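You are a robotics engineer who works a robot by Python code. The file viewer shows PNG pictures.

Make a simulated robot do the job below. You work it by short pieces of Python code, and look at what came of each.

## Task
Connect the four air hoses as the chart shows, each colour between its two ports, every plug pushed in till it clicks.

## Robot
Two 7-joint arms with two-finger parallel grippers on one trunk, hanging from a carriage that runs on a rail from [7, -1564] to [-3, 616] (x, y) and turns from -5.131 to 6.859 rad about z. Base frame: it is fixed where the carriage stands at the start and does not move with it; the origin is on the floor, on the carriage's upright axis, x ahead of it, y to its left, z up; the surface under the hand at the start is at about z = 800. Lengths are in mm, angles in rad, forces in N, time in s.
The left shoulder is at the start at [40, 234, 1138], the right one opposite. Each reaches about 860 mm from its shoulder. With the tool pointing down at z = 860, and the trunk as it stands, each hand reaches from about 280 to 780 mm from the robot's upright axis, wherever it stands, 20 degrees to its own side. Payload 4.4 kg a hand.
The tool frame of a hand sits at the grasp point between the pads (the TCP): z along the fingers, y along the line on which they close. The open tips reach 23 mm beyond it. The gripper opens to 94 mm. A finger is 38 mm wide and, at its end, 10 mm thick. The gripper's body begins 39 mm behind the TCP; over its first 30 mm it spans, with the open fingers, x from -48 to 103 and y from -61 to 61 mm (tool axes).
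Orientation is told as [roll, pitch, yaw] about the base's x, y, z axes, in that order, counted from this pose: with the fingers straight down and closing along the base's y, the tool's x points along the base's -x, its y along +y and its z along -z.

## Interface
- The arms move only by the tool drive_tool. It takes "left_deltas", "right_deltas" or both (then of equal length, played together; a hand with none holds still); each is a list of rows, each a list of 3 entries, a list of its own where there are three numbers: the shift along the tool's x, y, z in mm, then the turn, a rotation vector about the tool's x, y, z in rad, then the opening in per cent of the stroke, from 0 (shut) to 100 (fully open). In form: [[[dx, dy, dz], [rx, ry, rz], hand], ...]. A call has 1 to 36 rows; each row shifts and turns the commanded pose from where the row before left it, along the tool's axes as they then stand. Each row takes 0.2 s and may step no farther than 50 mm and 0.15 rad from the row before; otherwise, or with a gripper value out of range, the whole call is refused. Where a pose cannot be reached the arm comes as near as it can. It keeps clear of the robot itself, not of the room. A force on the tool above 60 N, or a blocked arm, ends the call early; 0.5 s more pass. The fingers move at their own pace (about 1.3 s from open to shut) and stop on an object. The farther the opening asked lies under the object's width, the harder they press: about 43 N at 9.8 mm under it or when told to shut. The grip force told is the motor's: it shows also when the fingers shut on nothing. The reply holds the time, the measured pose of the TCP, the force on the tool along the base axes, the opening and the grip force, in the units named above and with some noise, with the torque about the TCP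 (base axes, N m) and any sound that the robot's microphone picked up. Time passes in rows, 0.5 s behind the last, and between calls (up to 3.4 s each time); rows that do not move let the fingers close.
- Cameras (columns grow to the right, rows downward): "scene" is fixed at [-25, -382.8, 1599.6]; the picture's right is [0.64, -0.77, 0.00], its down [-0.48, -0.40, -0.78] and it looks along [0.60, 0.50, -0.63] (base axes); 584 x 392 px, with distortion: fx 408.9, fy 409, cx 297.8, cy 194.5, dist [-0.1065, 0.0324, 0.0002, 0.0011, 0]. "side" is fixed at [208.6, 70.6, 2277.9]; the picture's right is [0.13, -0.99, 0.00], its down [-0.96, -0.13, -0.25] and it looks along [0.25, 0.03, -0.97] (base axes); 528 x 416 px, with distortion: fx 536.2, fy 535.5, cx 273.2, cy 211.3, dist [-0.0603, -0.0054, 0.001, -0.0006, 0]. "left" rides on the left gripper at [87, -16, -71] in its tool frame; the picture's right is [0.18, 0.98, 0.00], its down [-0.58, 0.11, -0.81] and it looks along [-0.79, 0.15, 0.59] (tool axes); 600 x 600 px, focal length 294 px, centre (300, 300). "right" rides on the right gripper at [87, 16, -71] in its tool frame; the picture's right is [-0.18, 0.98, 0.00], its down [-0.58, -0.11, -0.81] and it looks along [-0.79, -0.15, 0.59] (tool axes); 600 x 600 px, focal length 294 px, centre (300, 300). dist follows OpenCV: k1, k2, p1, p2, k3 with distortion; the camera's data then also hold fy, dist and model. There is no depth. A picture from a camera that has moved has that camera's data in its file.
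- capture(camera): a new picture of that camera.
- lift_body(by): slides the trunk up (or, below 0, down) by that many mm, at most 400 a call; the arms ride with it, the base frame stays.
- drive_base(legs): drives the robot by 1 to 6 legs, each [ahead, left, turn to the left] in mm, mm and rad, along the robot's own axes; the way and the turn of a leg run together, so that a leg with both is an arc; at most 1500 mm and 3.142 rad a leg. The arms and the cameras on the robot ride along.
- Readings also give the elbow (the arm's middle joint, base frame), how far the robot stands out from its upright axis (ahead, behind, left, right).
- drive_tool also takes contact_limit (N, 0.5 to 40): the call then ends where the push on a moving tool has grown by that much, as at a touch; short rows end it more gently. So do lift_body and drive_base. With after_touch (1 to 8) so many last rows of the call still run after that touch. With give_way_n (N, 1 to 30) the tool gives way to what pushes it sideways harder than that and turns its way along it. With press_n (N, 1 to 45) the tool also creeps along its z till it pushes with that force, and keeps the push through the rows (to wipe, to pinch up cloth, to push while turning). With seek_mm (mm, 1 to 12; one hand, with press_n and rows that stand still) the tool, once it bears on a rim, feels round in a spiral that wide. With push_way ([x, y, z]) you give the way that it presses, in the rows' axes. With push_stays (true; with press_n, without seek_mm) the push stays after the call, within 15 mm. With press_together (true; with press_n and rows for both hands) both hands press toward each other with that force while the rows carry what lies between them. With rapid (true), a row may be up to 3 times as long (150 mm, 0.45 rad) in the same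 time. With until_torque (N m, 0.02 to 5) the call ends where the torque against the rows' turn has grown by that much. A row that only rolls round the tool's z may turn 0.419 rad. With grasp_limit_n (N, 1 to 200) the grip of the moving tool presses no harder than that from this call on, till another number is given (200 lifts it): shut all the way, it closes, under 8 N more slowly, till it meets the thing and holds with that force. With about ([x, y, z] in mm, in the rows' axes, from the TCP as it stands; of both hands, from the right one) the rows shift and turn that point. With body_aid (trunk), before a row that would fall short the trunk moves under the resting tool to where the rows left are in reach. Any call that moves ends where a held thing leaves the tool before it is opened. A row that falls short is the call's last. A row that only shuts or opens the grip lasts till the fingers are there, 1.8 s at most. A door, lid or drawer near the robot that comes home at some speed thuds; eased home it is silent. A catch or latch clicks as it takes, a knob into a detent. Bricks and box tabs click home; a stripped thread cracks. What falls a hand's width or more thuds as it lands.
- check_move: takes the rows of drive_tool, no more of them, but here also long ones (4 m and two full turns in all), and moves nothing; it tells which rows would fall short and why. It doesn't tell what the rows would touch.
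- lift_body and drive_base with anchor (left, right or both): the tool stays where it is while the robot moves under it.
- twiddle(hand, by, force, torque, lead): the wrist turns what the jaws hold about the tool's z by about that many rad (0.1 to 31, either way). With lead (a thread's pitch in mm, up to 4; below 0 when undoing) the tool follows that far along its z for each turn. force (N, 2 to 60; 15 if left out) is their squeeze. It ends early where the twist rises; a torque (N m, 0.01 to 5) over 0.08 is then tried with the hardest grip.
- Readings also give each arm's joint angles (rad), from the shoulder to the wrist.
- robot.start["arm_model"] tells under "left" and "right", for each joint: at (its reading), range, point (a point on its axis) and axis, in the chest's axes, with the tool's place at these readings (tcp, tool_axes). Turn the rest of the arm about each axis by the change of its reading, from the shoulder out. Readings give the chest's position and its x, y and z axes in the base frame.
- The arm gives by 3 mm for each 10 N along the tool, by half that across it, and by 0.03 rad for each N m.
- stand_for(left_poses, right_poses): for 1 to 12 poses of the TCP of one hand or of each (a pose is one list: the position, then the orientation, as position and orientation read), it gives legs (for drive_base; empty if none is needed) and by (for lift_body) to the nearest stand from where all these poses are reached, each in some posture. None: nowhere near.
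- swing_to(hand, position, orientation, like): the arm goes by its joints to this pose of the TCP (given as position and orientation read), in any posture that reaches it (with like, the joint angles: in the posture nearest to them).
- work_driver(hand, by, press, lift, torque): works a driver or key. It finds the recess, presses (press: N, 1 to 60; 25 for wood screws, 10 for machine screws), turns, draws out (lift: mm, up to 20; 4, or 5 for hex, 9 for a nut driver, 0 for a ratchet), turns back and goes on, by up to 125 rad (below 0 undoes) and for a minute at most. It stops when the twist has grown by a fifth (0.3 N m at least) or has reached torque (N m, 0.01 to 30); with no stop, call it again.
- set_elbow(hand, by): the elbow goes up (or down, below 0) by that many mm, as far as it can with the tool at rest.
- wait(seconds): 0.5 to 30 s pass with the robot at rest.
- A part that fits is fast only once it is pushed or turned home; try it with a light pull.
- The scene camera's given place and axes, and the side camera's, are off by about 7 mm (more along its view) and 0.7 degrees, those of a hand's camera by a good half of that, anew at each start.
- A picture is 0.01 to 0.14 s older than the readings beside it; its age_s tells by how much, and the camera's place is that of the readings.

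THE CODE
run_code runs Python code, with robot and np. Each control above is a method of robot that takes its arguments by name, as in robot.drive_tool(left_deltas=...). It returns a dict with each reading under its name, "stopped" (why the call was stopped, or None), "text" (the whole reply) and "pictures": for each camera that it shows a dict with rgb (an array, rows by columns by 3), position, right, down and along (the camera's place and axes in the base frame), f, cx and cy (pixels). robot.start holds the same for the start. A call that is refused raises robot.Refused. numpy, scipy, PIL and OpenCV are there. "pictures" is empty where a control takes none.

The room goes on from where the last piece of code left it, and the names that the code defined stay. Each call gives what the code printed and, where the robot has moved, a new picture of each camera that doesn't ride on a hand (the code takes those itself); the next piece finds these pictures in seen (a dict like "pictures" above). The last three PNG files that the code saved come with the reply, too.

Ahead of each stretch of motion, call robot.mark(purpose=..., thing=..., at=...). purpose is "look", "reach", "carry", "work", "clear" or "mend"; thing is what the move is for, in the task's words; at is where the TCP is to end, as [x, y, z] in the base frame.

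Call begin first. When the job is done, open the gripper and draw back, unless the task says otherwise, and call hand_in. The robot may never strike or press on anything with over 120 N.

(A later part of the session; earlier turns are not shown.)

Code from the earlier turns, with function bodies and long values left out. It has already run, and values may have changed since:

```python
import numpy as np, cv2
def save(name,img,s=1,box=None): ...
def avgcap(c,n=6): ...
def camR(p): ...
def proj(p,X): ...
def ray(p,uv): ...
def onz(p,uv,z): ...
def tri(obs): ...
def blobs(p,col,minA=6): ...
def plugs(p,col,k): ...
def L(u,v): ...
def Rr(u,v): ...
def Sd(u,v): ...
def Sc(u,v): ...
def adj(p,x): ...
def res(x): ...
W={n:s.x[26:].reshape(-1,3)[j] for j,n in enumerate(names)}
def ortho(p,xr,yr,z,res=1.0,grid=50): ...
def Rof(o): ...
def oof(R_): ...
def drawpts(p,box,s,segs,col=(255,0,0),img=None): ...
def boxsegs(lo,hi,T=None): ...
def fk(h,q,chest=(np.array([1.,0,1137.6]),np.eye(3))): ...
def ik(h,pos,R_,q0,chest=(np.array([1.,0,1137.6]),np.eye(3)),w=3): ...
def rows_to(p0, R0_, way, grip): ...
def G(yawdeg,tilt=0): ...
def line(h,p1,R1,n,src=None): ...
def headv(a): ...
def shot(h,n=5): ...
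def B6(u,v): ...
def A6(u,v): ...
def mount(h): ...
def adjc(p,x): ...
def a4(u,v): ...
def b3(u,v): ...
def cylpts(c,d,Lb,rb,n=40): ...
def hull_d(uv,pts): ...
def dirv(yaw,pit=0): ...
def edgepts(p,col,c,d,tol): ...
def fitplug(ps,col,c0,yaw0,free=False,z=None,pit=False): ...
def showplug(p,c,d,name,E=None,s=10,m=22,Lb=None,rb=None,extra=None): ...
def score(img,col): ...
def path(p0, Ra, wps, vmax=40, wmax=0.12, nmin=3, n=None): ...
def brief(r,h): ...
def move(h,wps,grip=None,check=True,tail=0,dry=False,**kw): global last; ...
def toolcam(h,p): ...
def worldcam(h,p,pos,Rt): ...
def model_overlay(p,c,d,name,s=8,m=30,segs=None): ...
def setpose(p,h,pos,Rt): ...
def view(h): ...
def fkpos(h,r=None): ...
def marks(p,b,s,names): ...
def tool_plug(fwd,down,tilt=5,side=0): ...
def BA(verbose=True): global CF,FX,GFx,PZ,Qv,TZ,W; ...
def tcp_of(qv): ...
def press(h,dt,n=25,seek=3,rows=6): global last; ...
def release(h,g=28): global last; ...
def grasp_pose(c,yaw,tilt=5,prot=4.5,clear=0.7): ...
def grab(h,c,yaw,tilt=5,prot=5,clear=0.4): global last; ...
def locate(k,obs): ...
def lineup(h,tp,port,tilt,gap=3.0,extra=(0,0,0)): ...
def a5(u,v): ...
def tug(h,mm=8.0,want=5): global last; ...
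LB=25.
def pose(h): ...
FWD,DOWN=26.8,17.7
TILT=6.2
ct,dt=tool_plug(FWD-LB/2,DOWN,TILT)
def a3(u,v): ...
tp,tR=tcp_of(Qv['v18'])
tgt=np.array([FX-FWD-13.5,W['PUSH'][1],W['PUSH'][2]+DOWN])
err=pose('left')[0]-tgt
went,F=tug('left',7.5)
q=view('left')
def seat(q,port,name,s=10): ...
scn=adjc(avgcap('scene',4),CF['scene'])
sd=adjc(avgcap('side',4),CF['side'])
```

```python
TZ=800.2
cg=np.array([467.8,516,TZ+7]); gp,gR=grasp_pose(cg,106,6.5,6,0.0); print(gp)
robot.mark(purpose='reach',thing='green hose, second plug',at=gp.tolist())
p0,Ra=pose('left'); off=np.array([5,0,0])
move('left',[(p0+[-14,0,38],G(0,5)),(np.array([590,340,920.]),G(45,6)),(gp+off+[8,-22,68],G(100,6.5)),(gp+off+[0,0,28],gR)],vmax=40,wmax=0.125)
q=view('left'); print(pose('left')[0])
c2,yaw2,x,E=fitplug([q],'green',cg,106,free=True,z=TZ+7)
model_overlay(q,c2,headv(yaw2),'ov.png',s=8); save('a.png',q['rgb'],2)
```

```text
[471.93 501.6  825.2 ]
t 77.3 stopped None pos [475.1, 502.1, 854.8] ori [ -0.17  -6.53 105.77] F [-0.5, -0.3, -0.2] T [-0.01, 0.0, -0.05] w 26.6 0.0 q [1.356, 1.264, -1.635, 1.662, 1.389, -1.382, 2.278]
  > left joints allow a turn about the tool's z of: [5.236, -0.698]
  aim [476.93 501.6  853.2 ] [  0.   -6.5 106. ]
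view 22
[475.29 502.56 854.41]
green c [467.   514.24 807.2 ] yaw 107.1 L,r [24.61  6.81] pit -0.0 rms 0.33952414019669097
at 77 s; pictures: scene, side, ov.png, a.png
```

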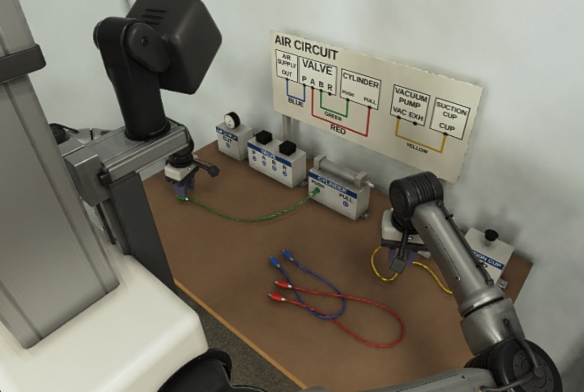

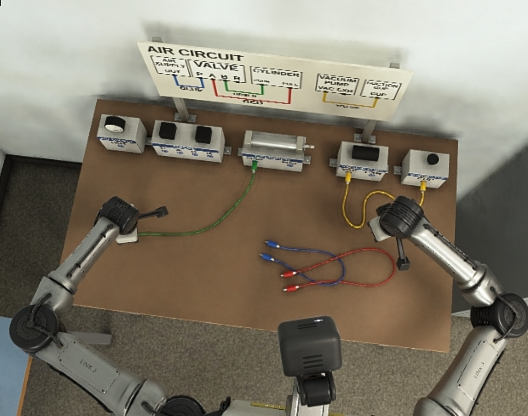

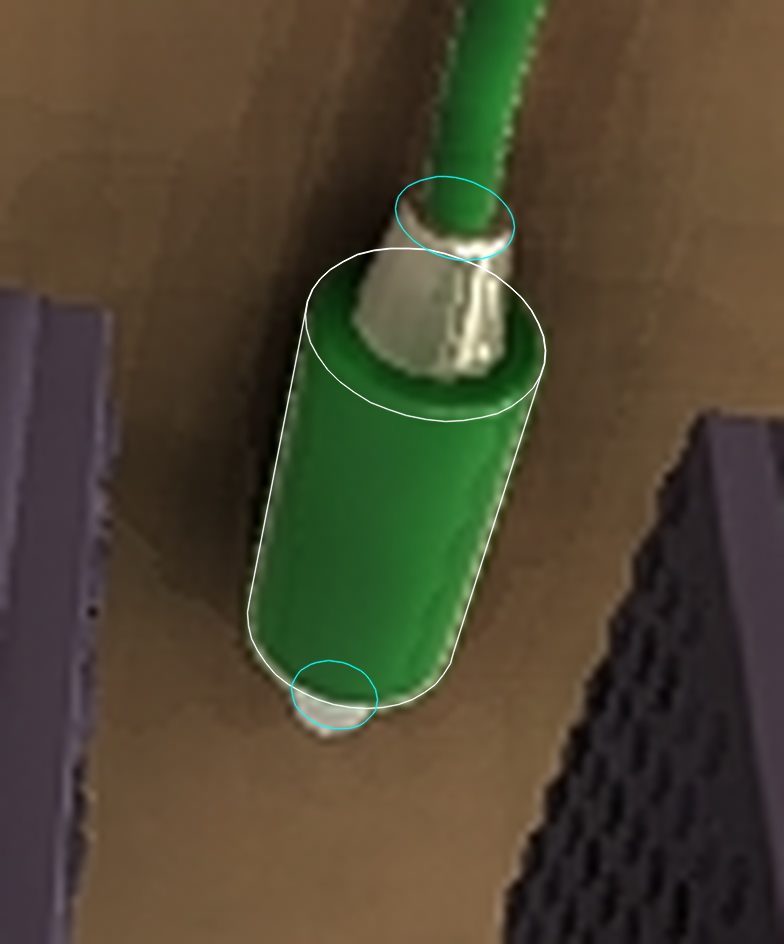

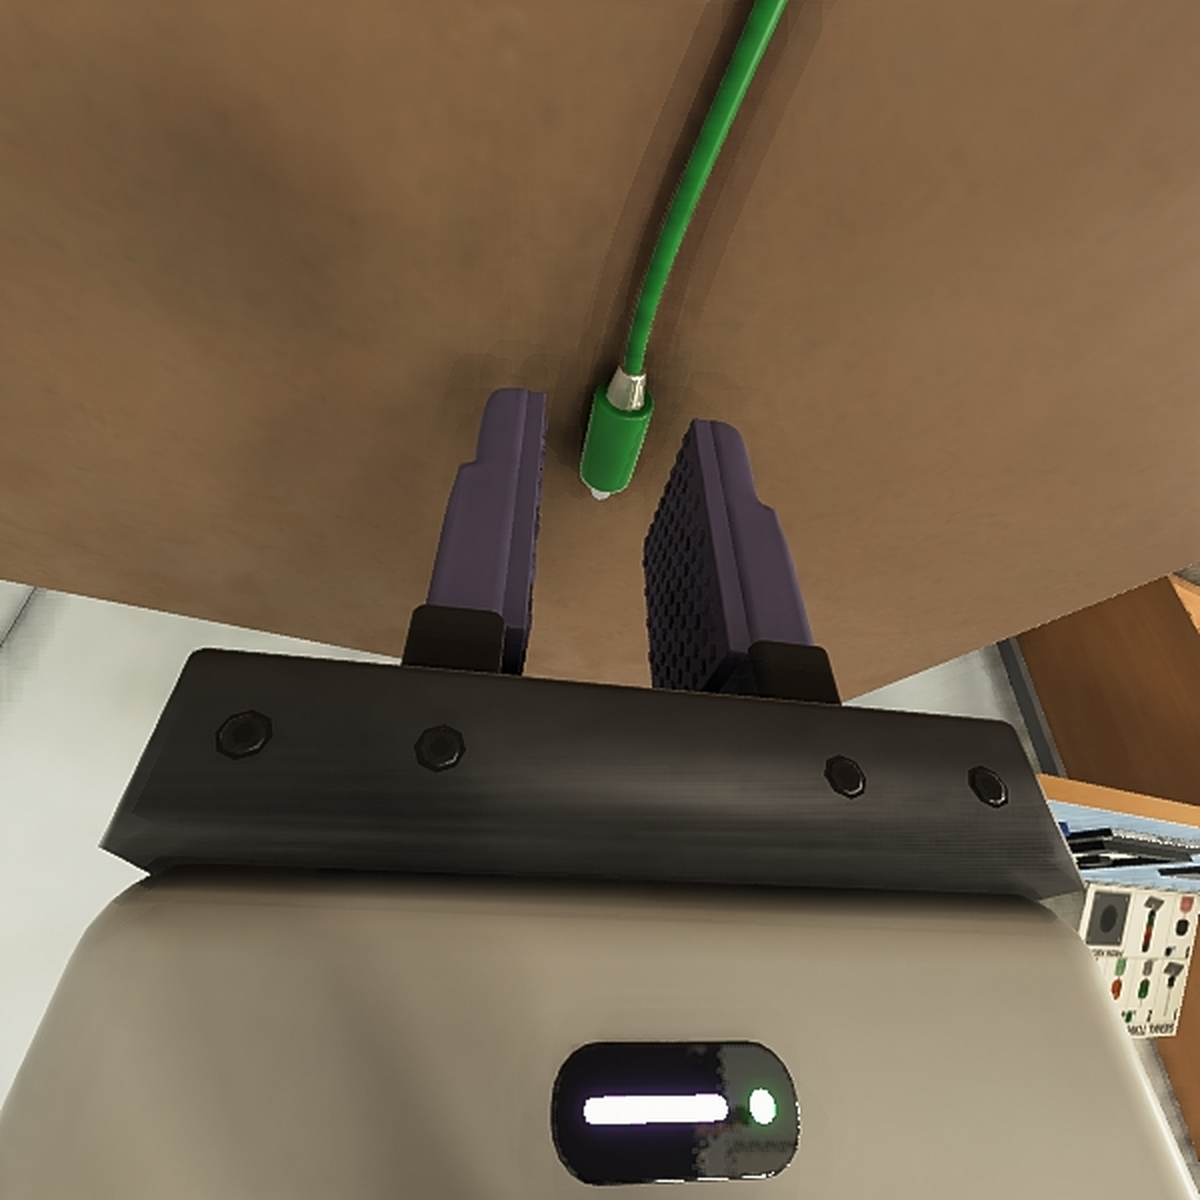

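```python
TILT=6.5
grab('left',c2,yaw2,tilt=TILT,prot=5.5,clear=0.0)
q=view('left'); held_view=q
dd=c2-pose('left')[0]; FWD,DOWN=dd@headv(yaw2)+LB/2,-dd[2]; print(FWD,DOWN)
ct,dt=tool_plug(FWD-LB/2,DOWN,TILT)
model_overlay(toolcam('left',q),ct,dt,'ov.png',s=10)
```

```text
t 79.4 stopped None pos [471.2, 499.2, 825.8] ori [  0.06  -6.53 107.26] F [-0.3, -0.2, 0.1] T [-0.01, 0.02, 0.0] w 12.4 42.7 q [1.302, 1.244, -1.646, 1.642, 1.368, -1.325, 2.318]
  > left joints allow a turn about the tool's z of: [5.236, -0.698]
  aim [471.27 500.4  825.2 ] fk [473.27 500.05 824.95]
view 23
28.007611731053608 18.17622103875317
at 79 s; pictures: scene, side, ov.png
```

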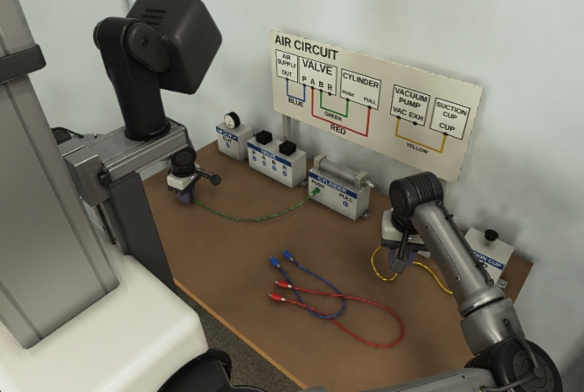

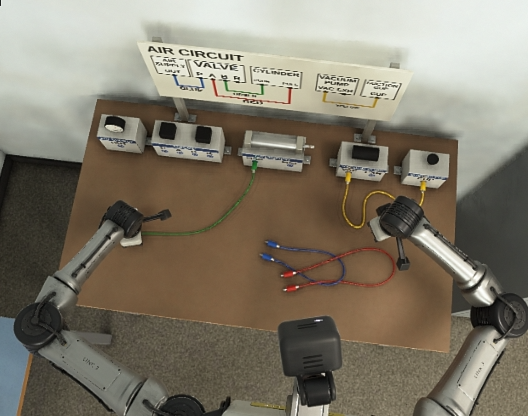

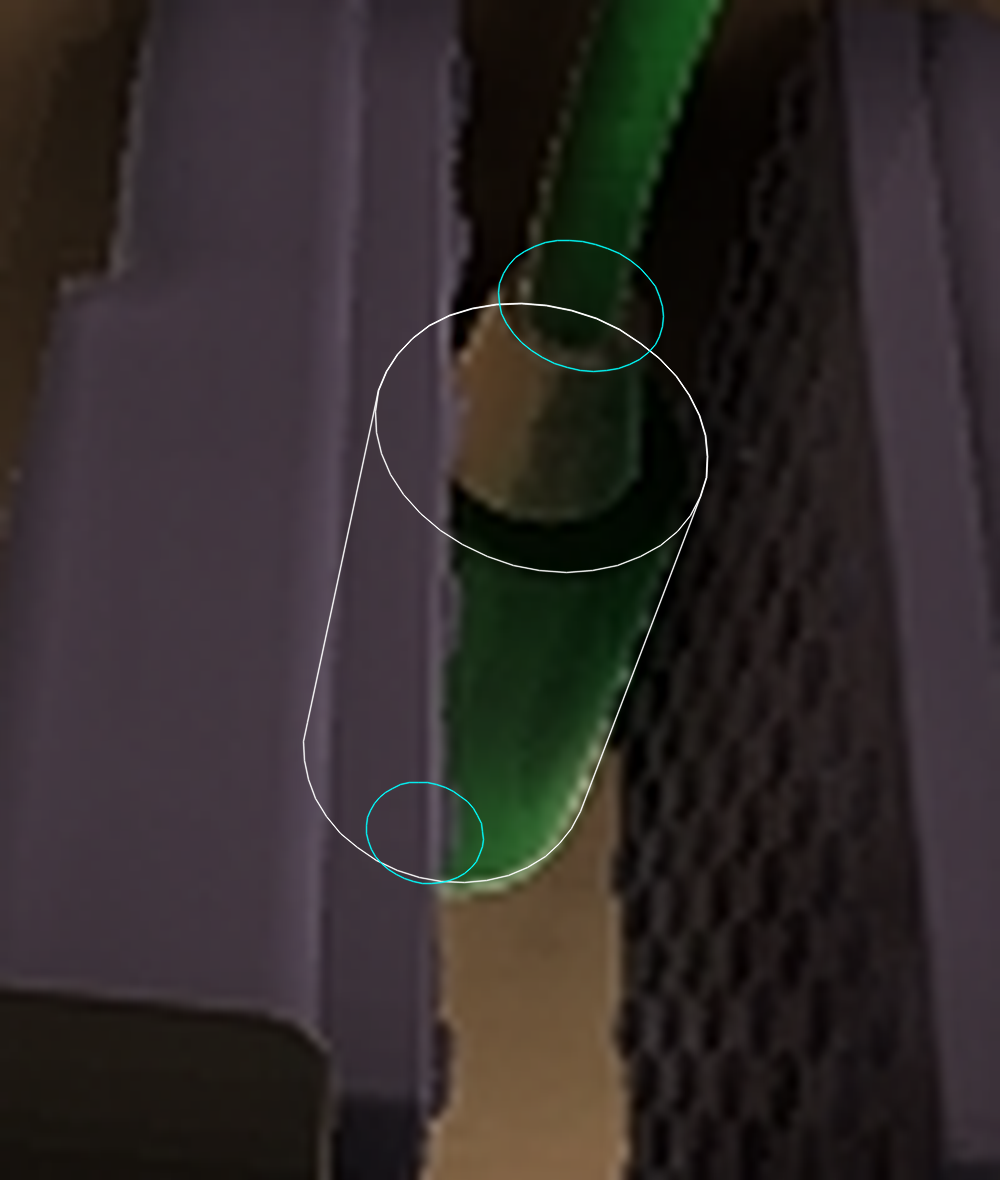

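```python
p0,Ra=pose('left')
pre=np.array([FX-FWD-10-25,W['B'][1]-3,PZ+DOWN+0.5])
robot.mark(purpose='carry',thing='green hose plug to the valve port B',at=[FX-FWD,float(W['B'][1]),PZ+DOWN])
move('left',[(p0+[6,-12,42],G(97,TILT)),(np.array([530,420,895.]),G(45,TILT)),(np.array([605,368,878.]),G(6,TILT)),(pre,G(0,TILT))],vmax=32,wmax=0.125)
q=view('left'); print(pose('left')[0]); save('a.png',q['rgb'],2)
save('b.png',marks(q,(0,190,600,370),3,list(W)))
```

```text
t 84.0 stopped None pos [657.1, 356.6, 862.6] ori [ 0.   -6.53  0.  ] F [-0.2, 0.1, 0.0] T [-0.01, 0.01, -0.02] w 12.4 43.3 q [1.415, 0.735, -1.628, 1.155, 1.48, -1.272, 0.442]
  > left joints allow a turn about the tool's z of: [3.316, -2.443]
  aim [657.46 358.22 862.85] [ 0.  -6.5 -0. ]
view 24
[657.   357.83 862.69]
at 84 s; pictures: scene, side, a.png, b.png
```

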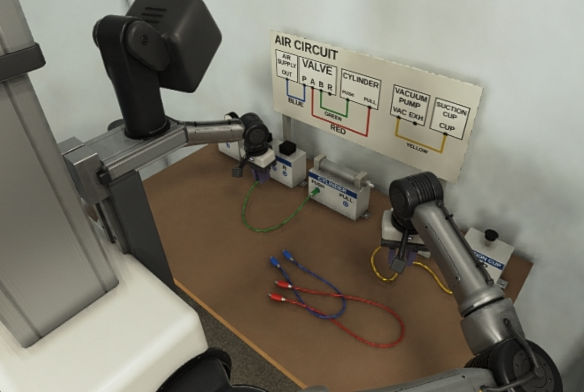

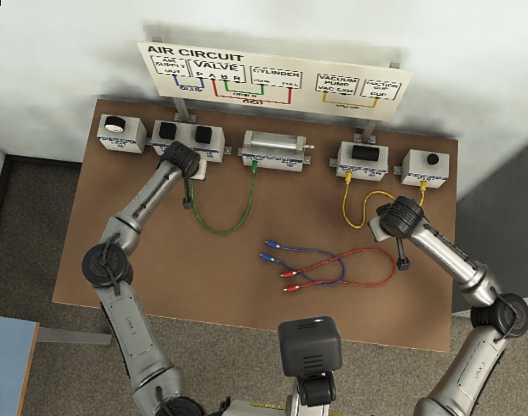

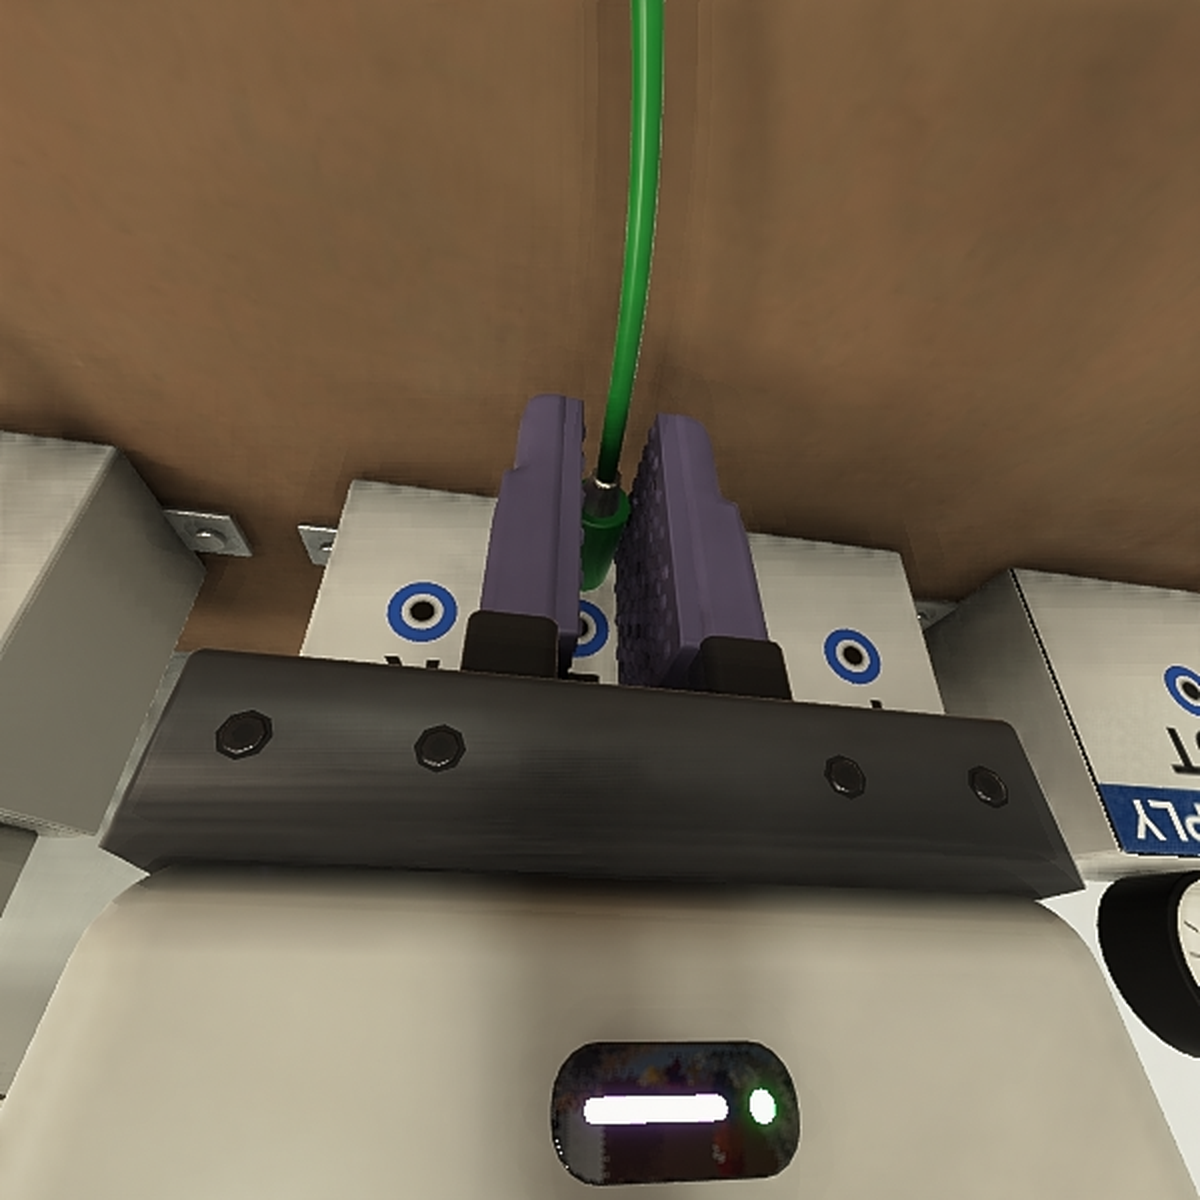

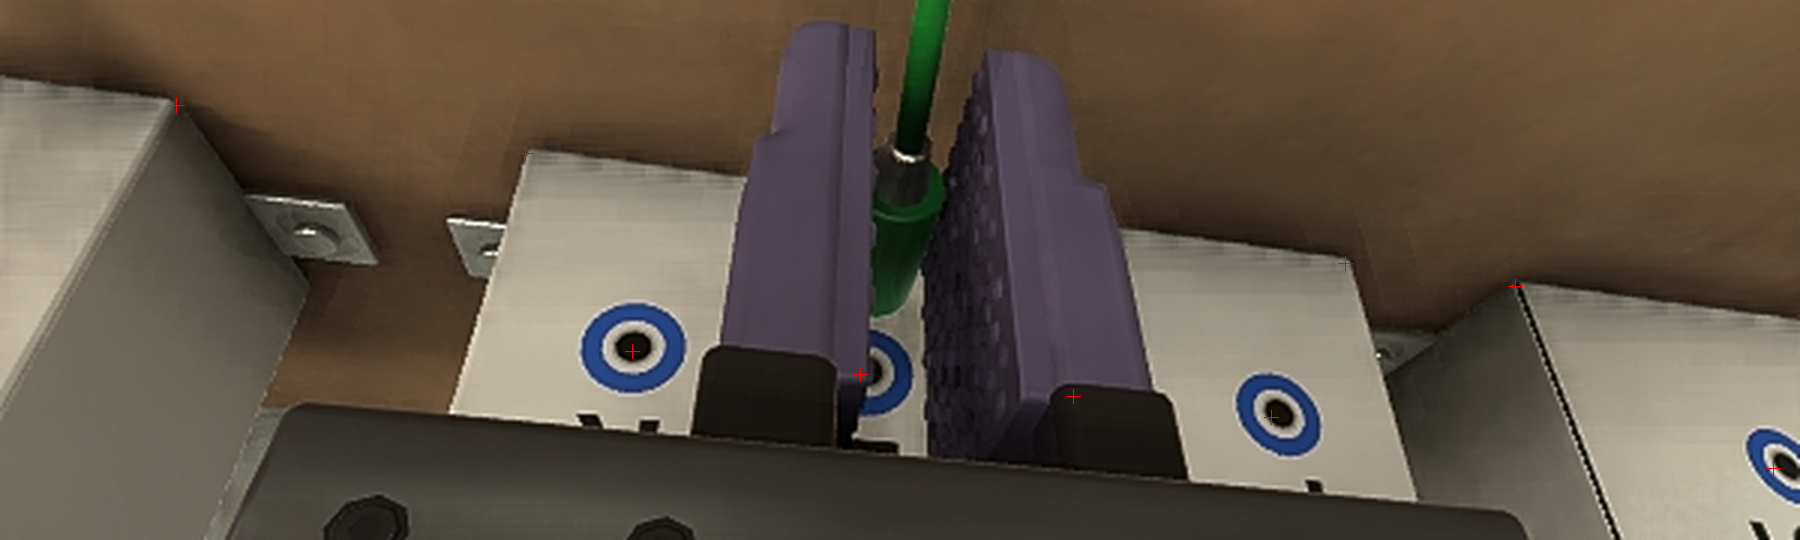

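```python
tp=locate('v24',dict(R=a3(633,346),P=a3(1279,413),OUT=a3(1786,465),cylBL=a3(171,100),valveBR=a3(529,149),valveBL=a3(1350,258),supBR=a3(1519,282)))
def insert(h,tp,port,thing,extra=(0,0,0),gap=3.5):
    p_before=pose(h)[0]
    lineup(h,tp,port,TILT,gap=gap,extra=extra)
    tgt=np.array([FX-FWD-10-gap,W[port][1],W[port][2]+DOWN])
    err=tp+pose(h)[0]-p_before-tgt; print('err',err)
    if np.linalg.norm(err[1:])<3.2:
        robot.mark(purpose='work',thing=thing+', pushed into '+port+' till it clicks',at=[FX-FWD,float(W[port][1]),PZ+DOWN])
        press(h,dt,n=25,seek=4)
    q=view(h); print(pose(h)[0])
    save('c.png',marks(q,(0,150,600,370),3,list(W))); return q
q=insert('left',tp,'B','green plug')
```

```text
res px [-0.02  0.36 -0.31  0.05 -0.73  0.01  0.43  0.04 -1.21 -0.33  0.49  0.07  1.35 -0.17] tcp by picture [659.05 357.57 862.67] [ 0.06 -6.48 -0.05] vs reading [ 2.05 -0.27 -0.02]
shift [19.9   3.66 -0.29]
t 85.3 stopped None pos [675.8, 361.5, 862.4] ori [ 0.   -6.42  0.11] F [1.1, 0.0, -0.7] T [-0.02, 0.01, 0.01] w 12.4 42.7 q [1.41, 0.677, -1.613, 1.03, 1.494, -1.278, 0.37]
  > left joints allow a turn about the tool's z of: [3.316, -2.618]
  aim [676.9  361.49 862.4 ] [ 0.  -6.5  0. ]
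  target [678.96 361.22 862.38] fk [675.94 362.2  862.36]
err [-1.03  0.36 -0.02]
t 90.0 stopped stopped in row 6 (left hand): it sank and bears again, or is held from two sides; the commanded pose is now the measured one pos [688.9, 363.3, 863.3] ori [-0.11 -4.41  0.06] F [-9.6, 1.9, 0.6] T [0.01, 0.11, 0.06] w 12.4 43.4 q [1.408, 0.604, -1.59, 0.88, 1.52, -1.323, 0.283]
  > left joints allow a turn about the tool's z of: [3.142, -2.618]
  > the left tool went since the first touch: [7.2, 0.4, 1.1]
  > heard: snap
  > stopped in row 6 (left hand): it sank and bears again, or is held from two sides; the commanded pose is now the measured one
view 25
[688.44 362.86 863.38]
at 90 s; pictures: scene, side, c.png
```

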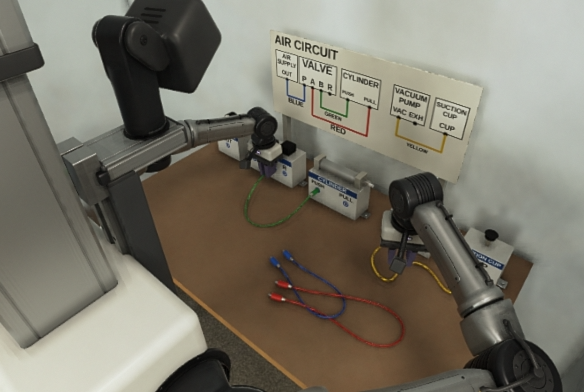

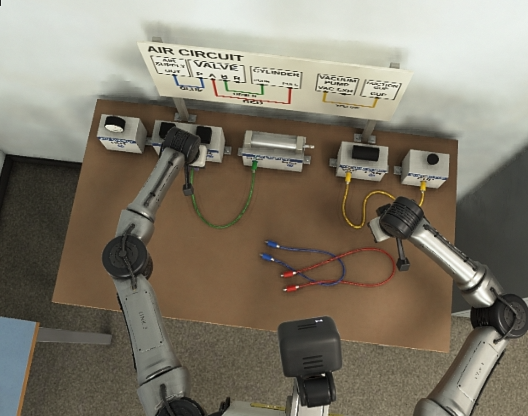

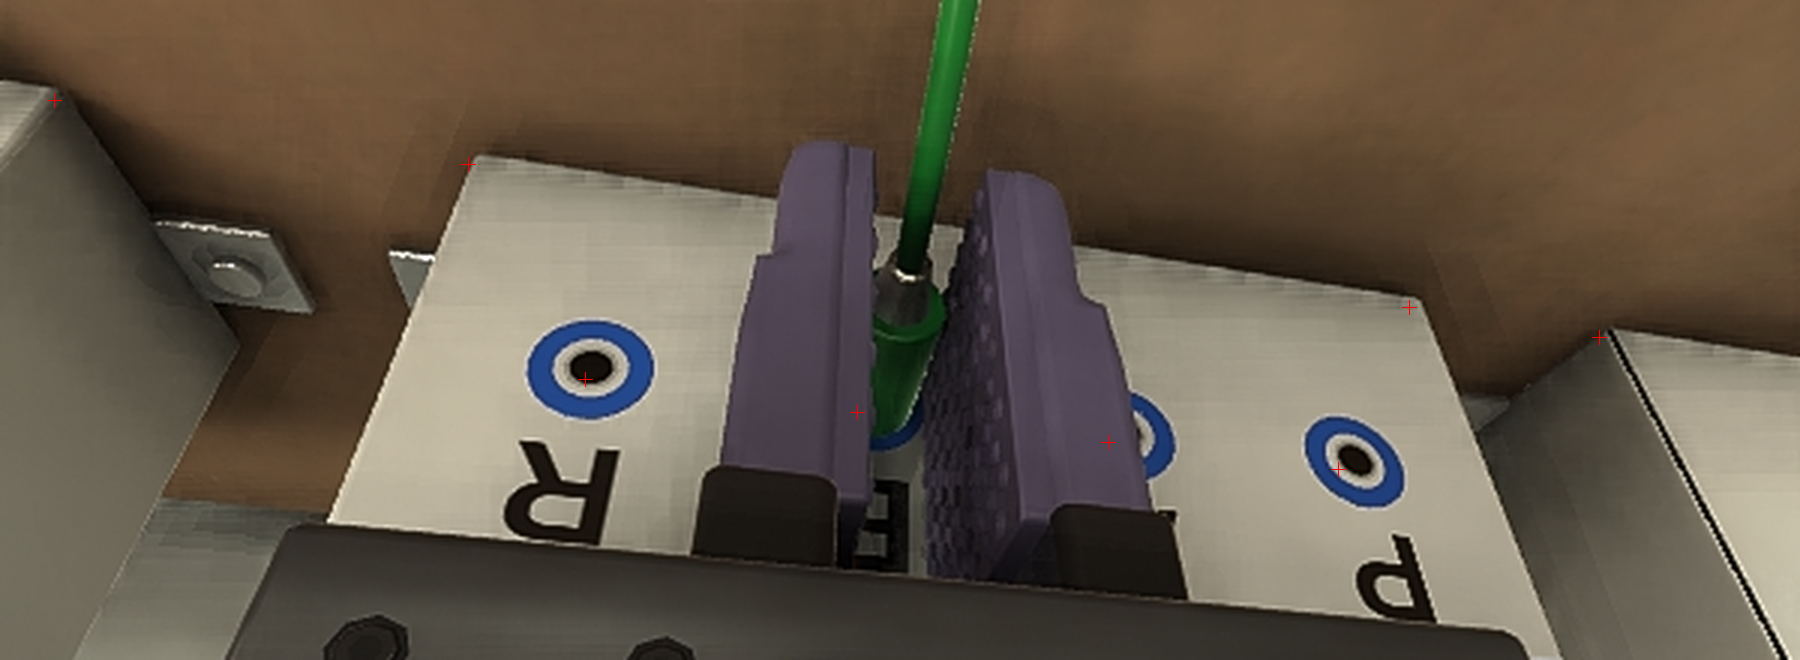

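```python
def check_release(h,port,thing):
    robot.mark(purpose='work',thing=thing+' in '+port+', light pull to check it',at=(pose(h)[0]-[1,0,0]).tolist())
    went,F=tug(h,7.5)
    ok=F>2.5 and went[0]>-2
    if ok:
        robot.mark(purpose='clear',thing=thing+' in '+port,at=(pose(h)[0]+[-18,0,40]).tolist())
        release(h,28)
    q=view(h); seat(q,port,'ov.png',s=8); return ok
print(check_release('left','B','green plug'))
cb=np.array([496.6,111.6,TZ+7]); gp,gR=grasp_pose(cb,75,6.5,5.5,0.0); print(gp)
p0,Ra=pose('left'); off=np.array([3,0,0])
wps=[(p0+[-14,0,38],G(0,5)),(np.array([595,245,920.]),G(32,6)),(gp+off+[12,14,68],G(70,6.5)),(gp+off+[0,0,28],gR)]
move('left',wps,vmax=40,wmax=0.125,dry=True)
move('left',wps+[(gp,gR)],vmax=40,wmax=0.125,dry=True);
```

```text
t 91.4 stopped None pos [688.8, 363.2, 863.3] ori [-0.11 -4.64  0.06] F [7.7, 2.4, -6.8] T [0.07, 0.11, 0.06] w 12.4 42.5 q [1.407, 0.616, -1.59, 0.904, 1.513, -1.321, 0.298]
  > left joints allow a turn about the tool's z of: [3.316, -2.618]
  went [ 0.93 -0.72  1.05]
t 93.0 stopped None pos [688.9, 363.0, 863.3] ori [ 0.   -4.64  0.06] F [-0.2, 0.3, -0.2] T [-0.01, 0.03, -0.05] w 26.4 0.0 q [1.407, 0.613, -1.59, 0.897, 1.513, -1.321, 0.297]
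  > left joints allow a turn about the tool's z of: [3.142, -2.618]
view 26
True
[492.85  97.61 825.2 ]
18 every row is in reach
19 every row is in reach
at 93 s; pictures: scene, side, ov.png
```

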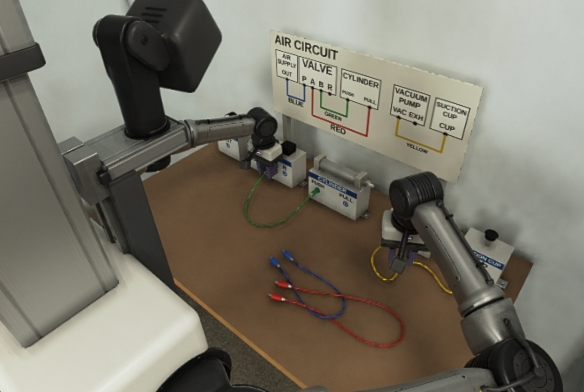

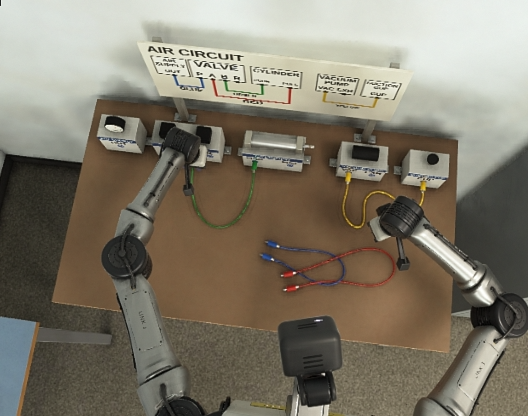

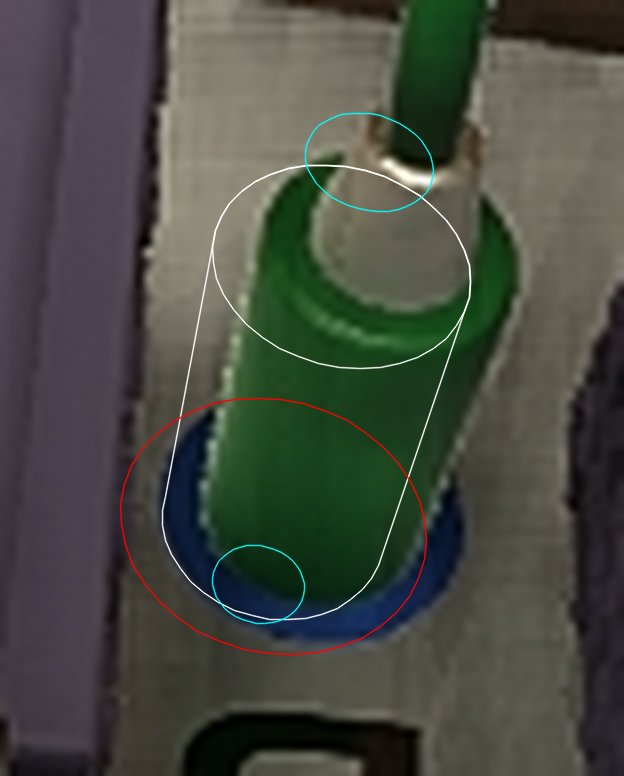

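```python
robot.mark(purpose='reach',thing='blue hose, first plug',at=gp.tolist())
move('left',wps,vmax=40,wmax=0.125)
q=view('left'); print(pose('left')[0])
c2,yaw2,x,E=fitplug([q],'blue',cb,75,free=True,z=TZ+7)
model_overlay(q,c2,headv(yaw2),'ov.png',s=8); save('a.png',q['rgb'],2)
```

```text
t 97.0 stopped None pos [491.4, 97.6, 856.6] ori [-0.06 -6.13 74.71] F [0.4, 0.4, 0.2] T [0.0, -0.02, 0.01] w 26.4 0.1 q [1.356, 0.496, -1.635, 1.791, 1.293, -1.543, 2.625]
  > left joints allow a turn about the tool's z of: [5.585, -0.349]
  aim [495.85  97.61 853.2 ] [-0.  -6.5 75. ]
view 27
[491.79  97.95 856.2 ]
blue c [495.45 110.79 807.2 ] yaw 75.7 L,r [24.44  6.78] pit -0.0 rms 0.23784245505136914
at 97 s; pictures: scene, side, ov.png, a.png
```

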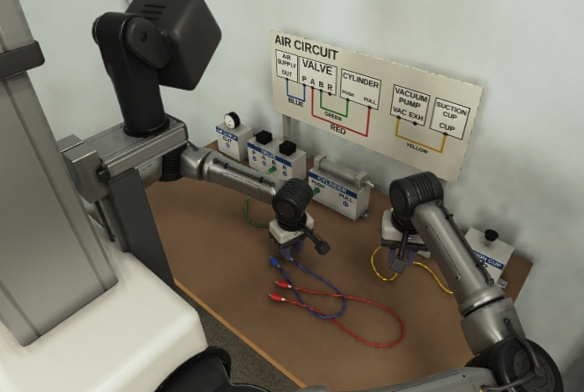

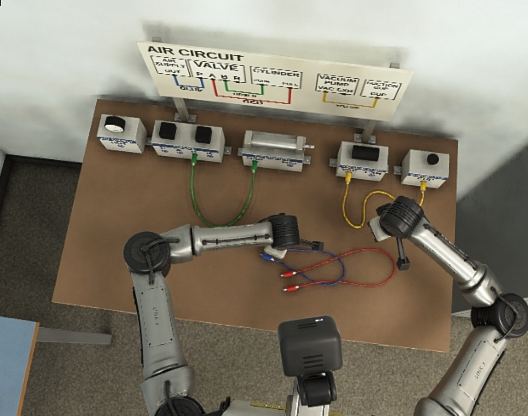

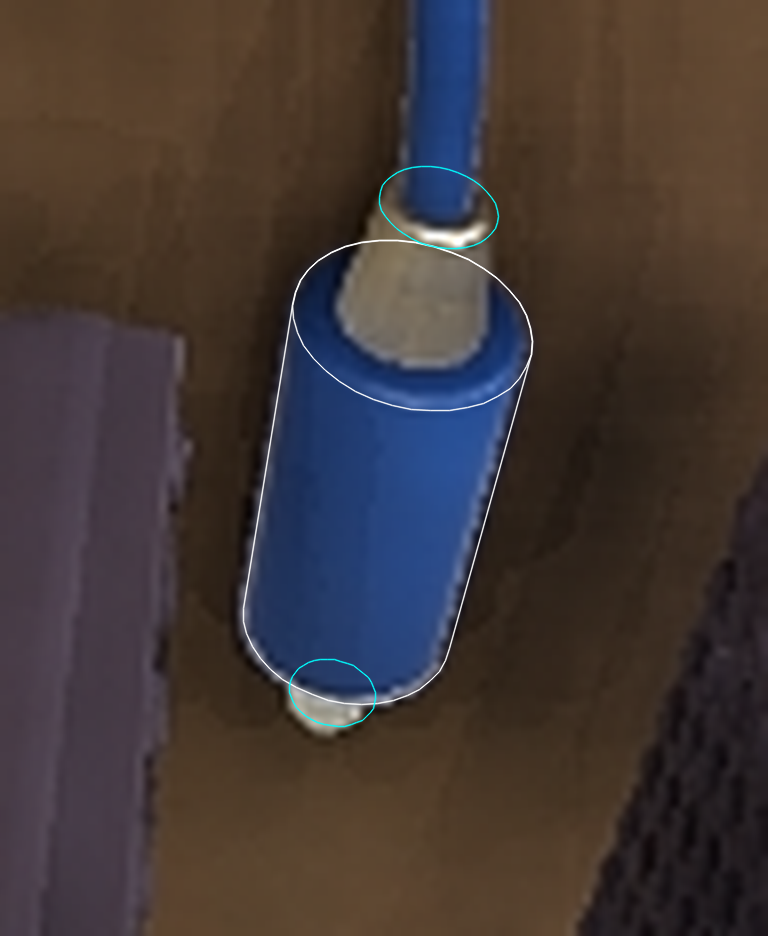

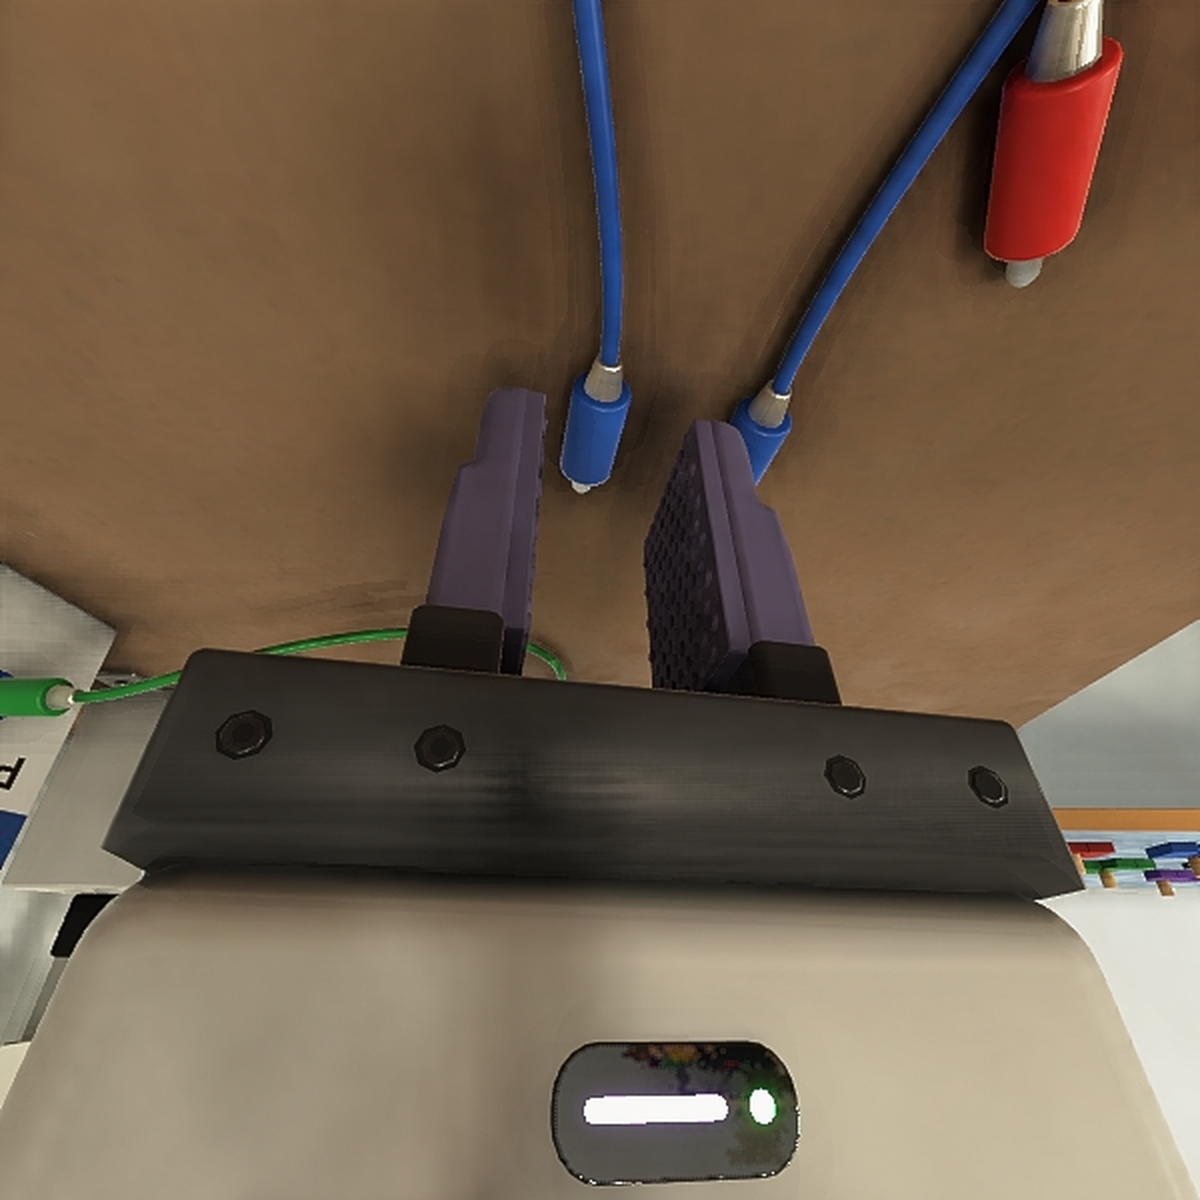

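```python
TILT=6.5
grab('left',c2,yaw2,tilt=TILT,prot=6,clear=0.0)
q=view('left'); held_view=q
dd=c2-pose('left')[0]; FWD,DOWN=dd@headv(yaw2)+LB/2,-dd[2]; print(FWD,DOWN)
ct,dt=tool_plug(FWD-LB/2,DOWN,TILT)
model_overlay(toolcam('left',q),ct,dt,'ov.png',s=10)
p0,Ra=pose('left')
pre=np.array([FX-FWD-10-25,W['P'][1]-4,PZ+DOWN+0.5])
wps=[(p0+[2,14,40],G(74,TILT)),(np.array([515,270,885.]),G(58,TILT)),(np.array([590,420,878.]),G(14,TILT)),(pre,G(0,TILT))]
move('left',wps+[(pre+[45,4,0],G(0,TILT))],dry=True);
```

```text
t 99.1 stopped None pos [493.0, 95.3, 824.1] ori [-0.06 -6.76 75.69] F [-0.3, 0.3, -0.9] T [0.01, -0.04, 0.03] w 12.5 42.9 q [1.307, 0.476, -1.658, 1.745, 1.244, -1.513, 2.628]
  > left joints allow a turn about the tool's z of: [5.585, -0.349]
  aim [491.75  96.27 825.2 ] fk [493.18  96.99 823.47]
view 28
27.274964356970152 16.58648237066643
20 every row is in reach
at 99 s; pictures: scene, side, ov.png
```

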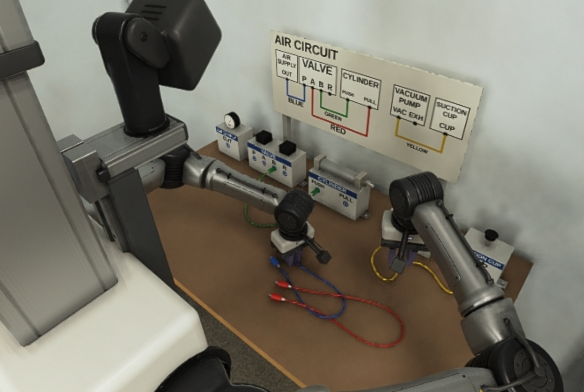

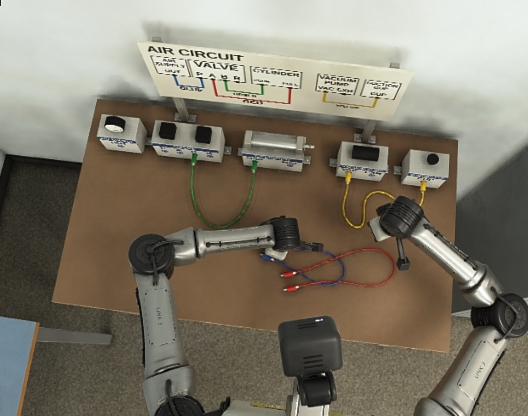

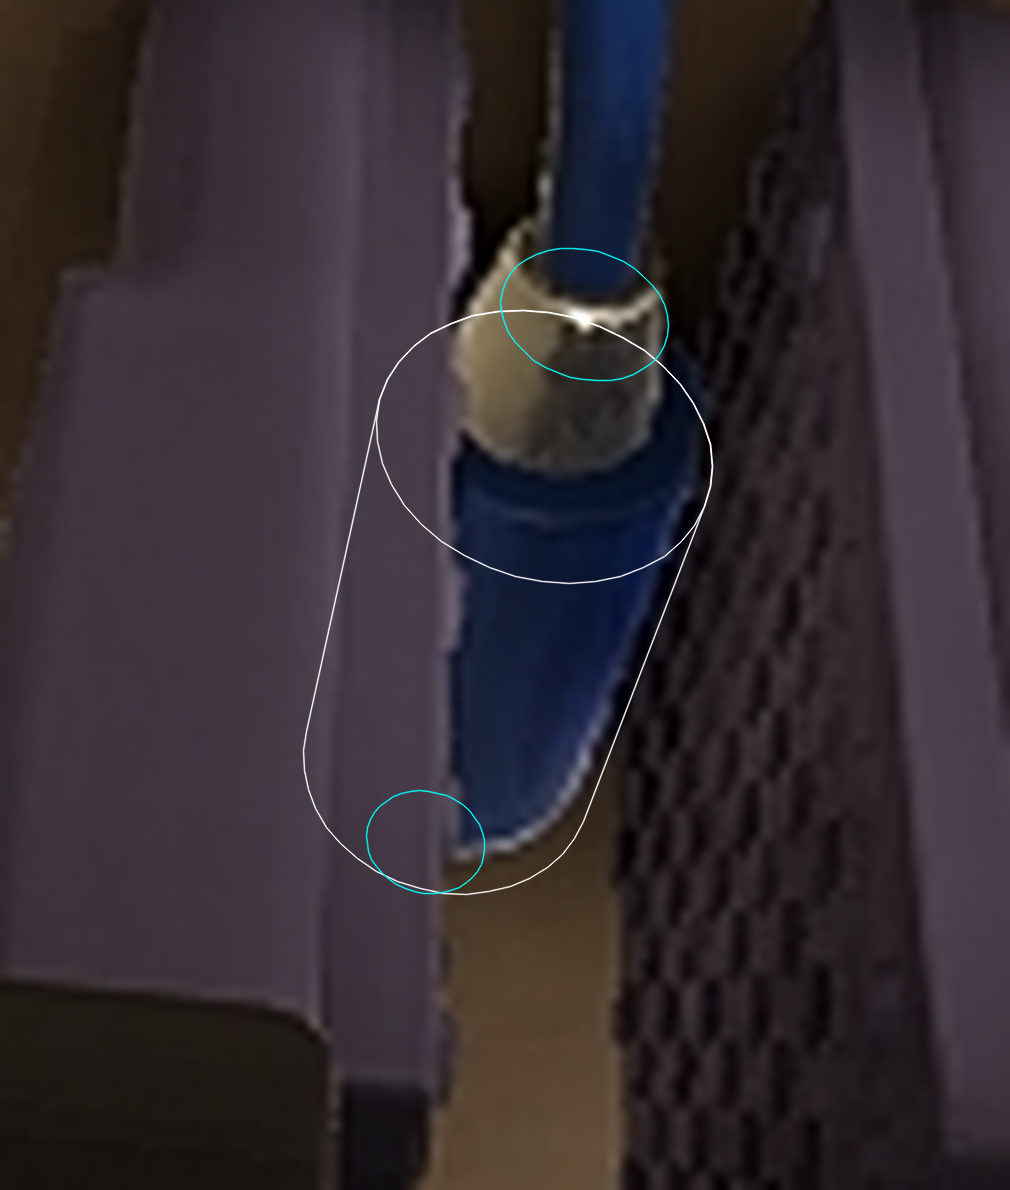

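```python
FWD,DOWN=26.0,18.1; TILT=6.7
ct,dt=tool_plug(FWD-LB/2,DOWN,TILT)
pre=np.array([FX-FWD-10-26,W['P'][1]-5,PZ+DOWN+0.5])
wps=[(p0+[2,14,40],G(74,TILT)),(np.array([515,270,885.]),G(58,TILT)),(np.array([590,420,878.]),G(14,TILT)),(pre,G(0,TILT))]
robot.mark(purpose='carry',thing='blue hose plug to the valve port P',at=[FX-FWD,float(W['P'][1]),PZ+DOWN])
move('left',wps,vmax=26,wmax=0.11)
q=view('left'); print(pose('left')[0]); save('a.png',q['rgb'],2)
save('b.png',marks(q,(0,190,600,370),3,list(W)))
model_overlay(toolcam('left',q),ct,dt,'ov.png',s=8);
```

```text
t 104.4 stopped None pos [656.4, 445.4, 862.1] ori [ 0.11 -6.99  0.46] F [0.1, -0.1, -0.4] T [-0.01, 0.0, 0.0] w 12.5 42.6 q [1.405, 0.801, -1.62, 1.011, 1.532, -1.25, 0.229]
  > left joints allow a turn about the tool's z of: [3.142, -2.793]
  aim [658.46 444.51 862.77] [-0.  -6.7  0. ]
view 29
[656.61 445.17 861.92]
at 105 s; pictures: scene, side, a.png, b.png, ov.png
```

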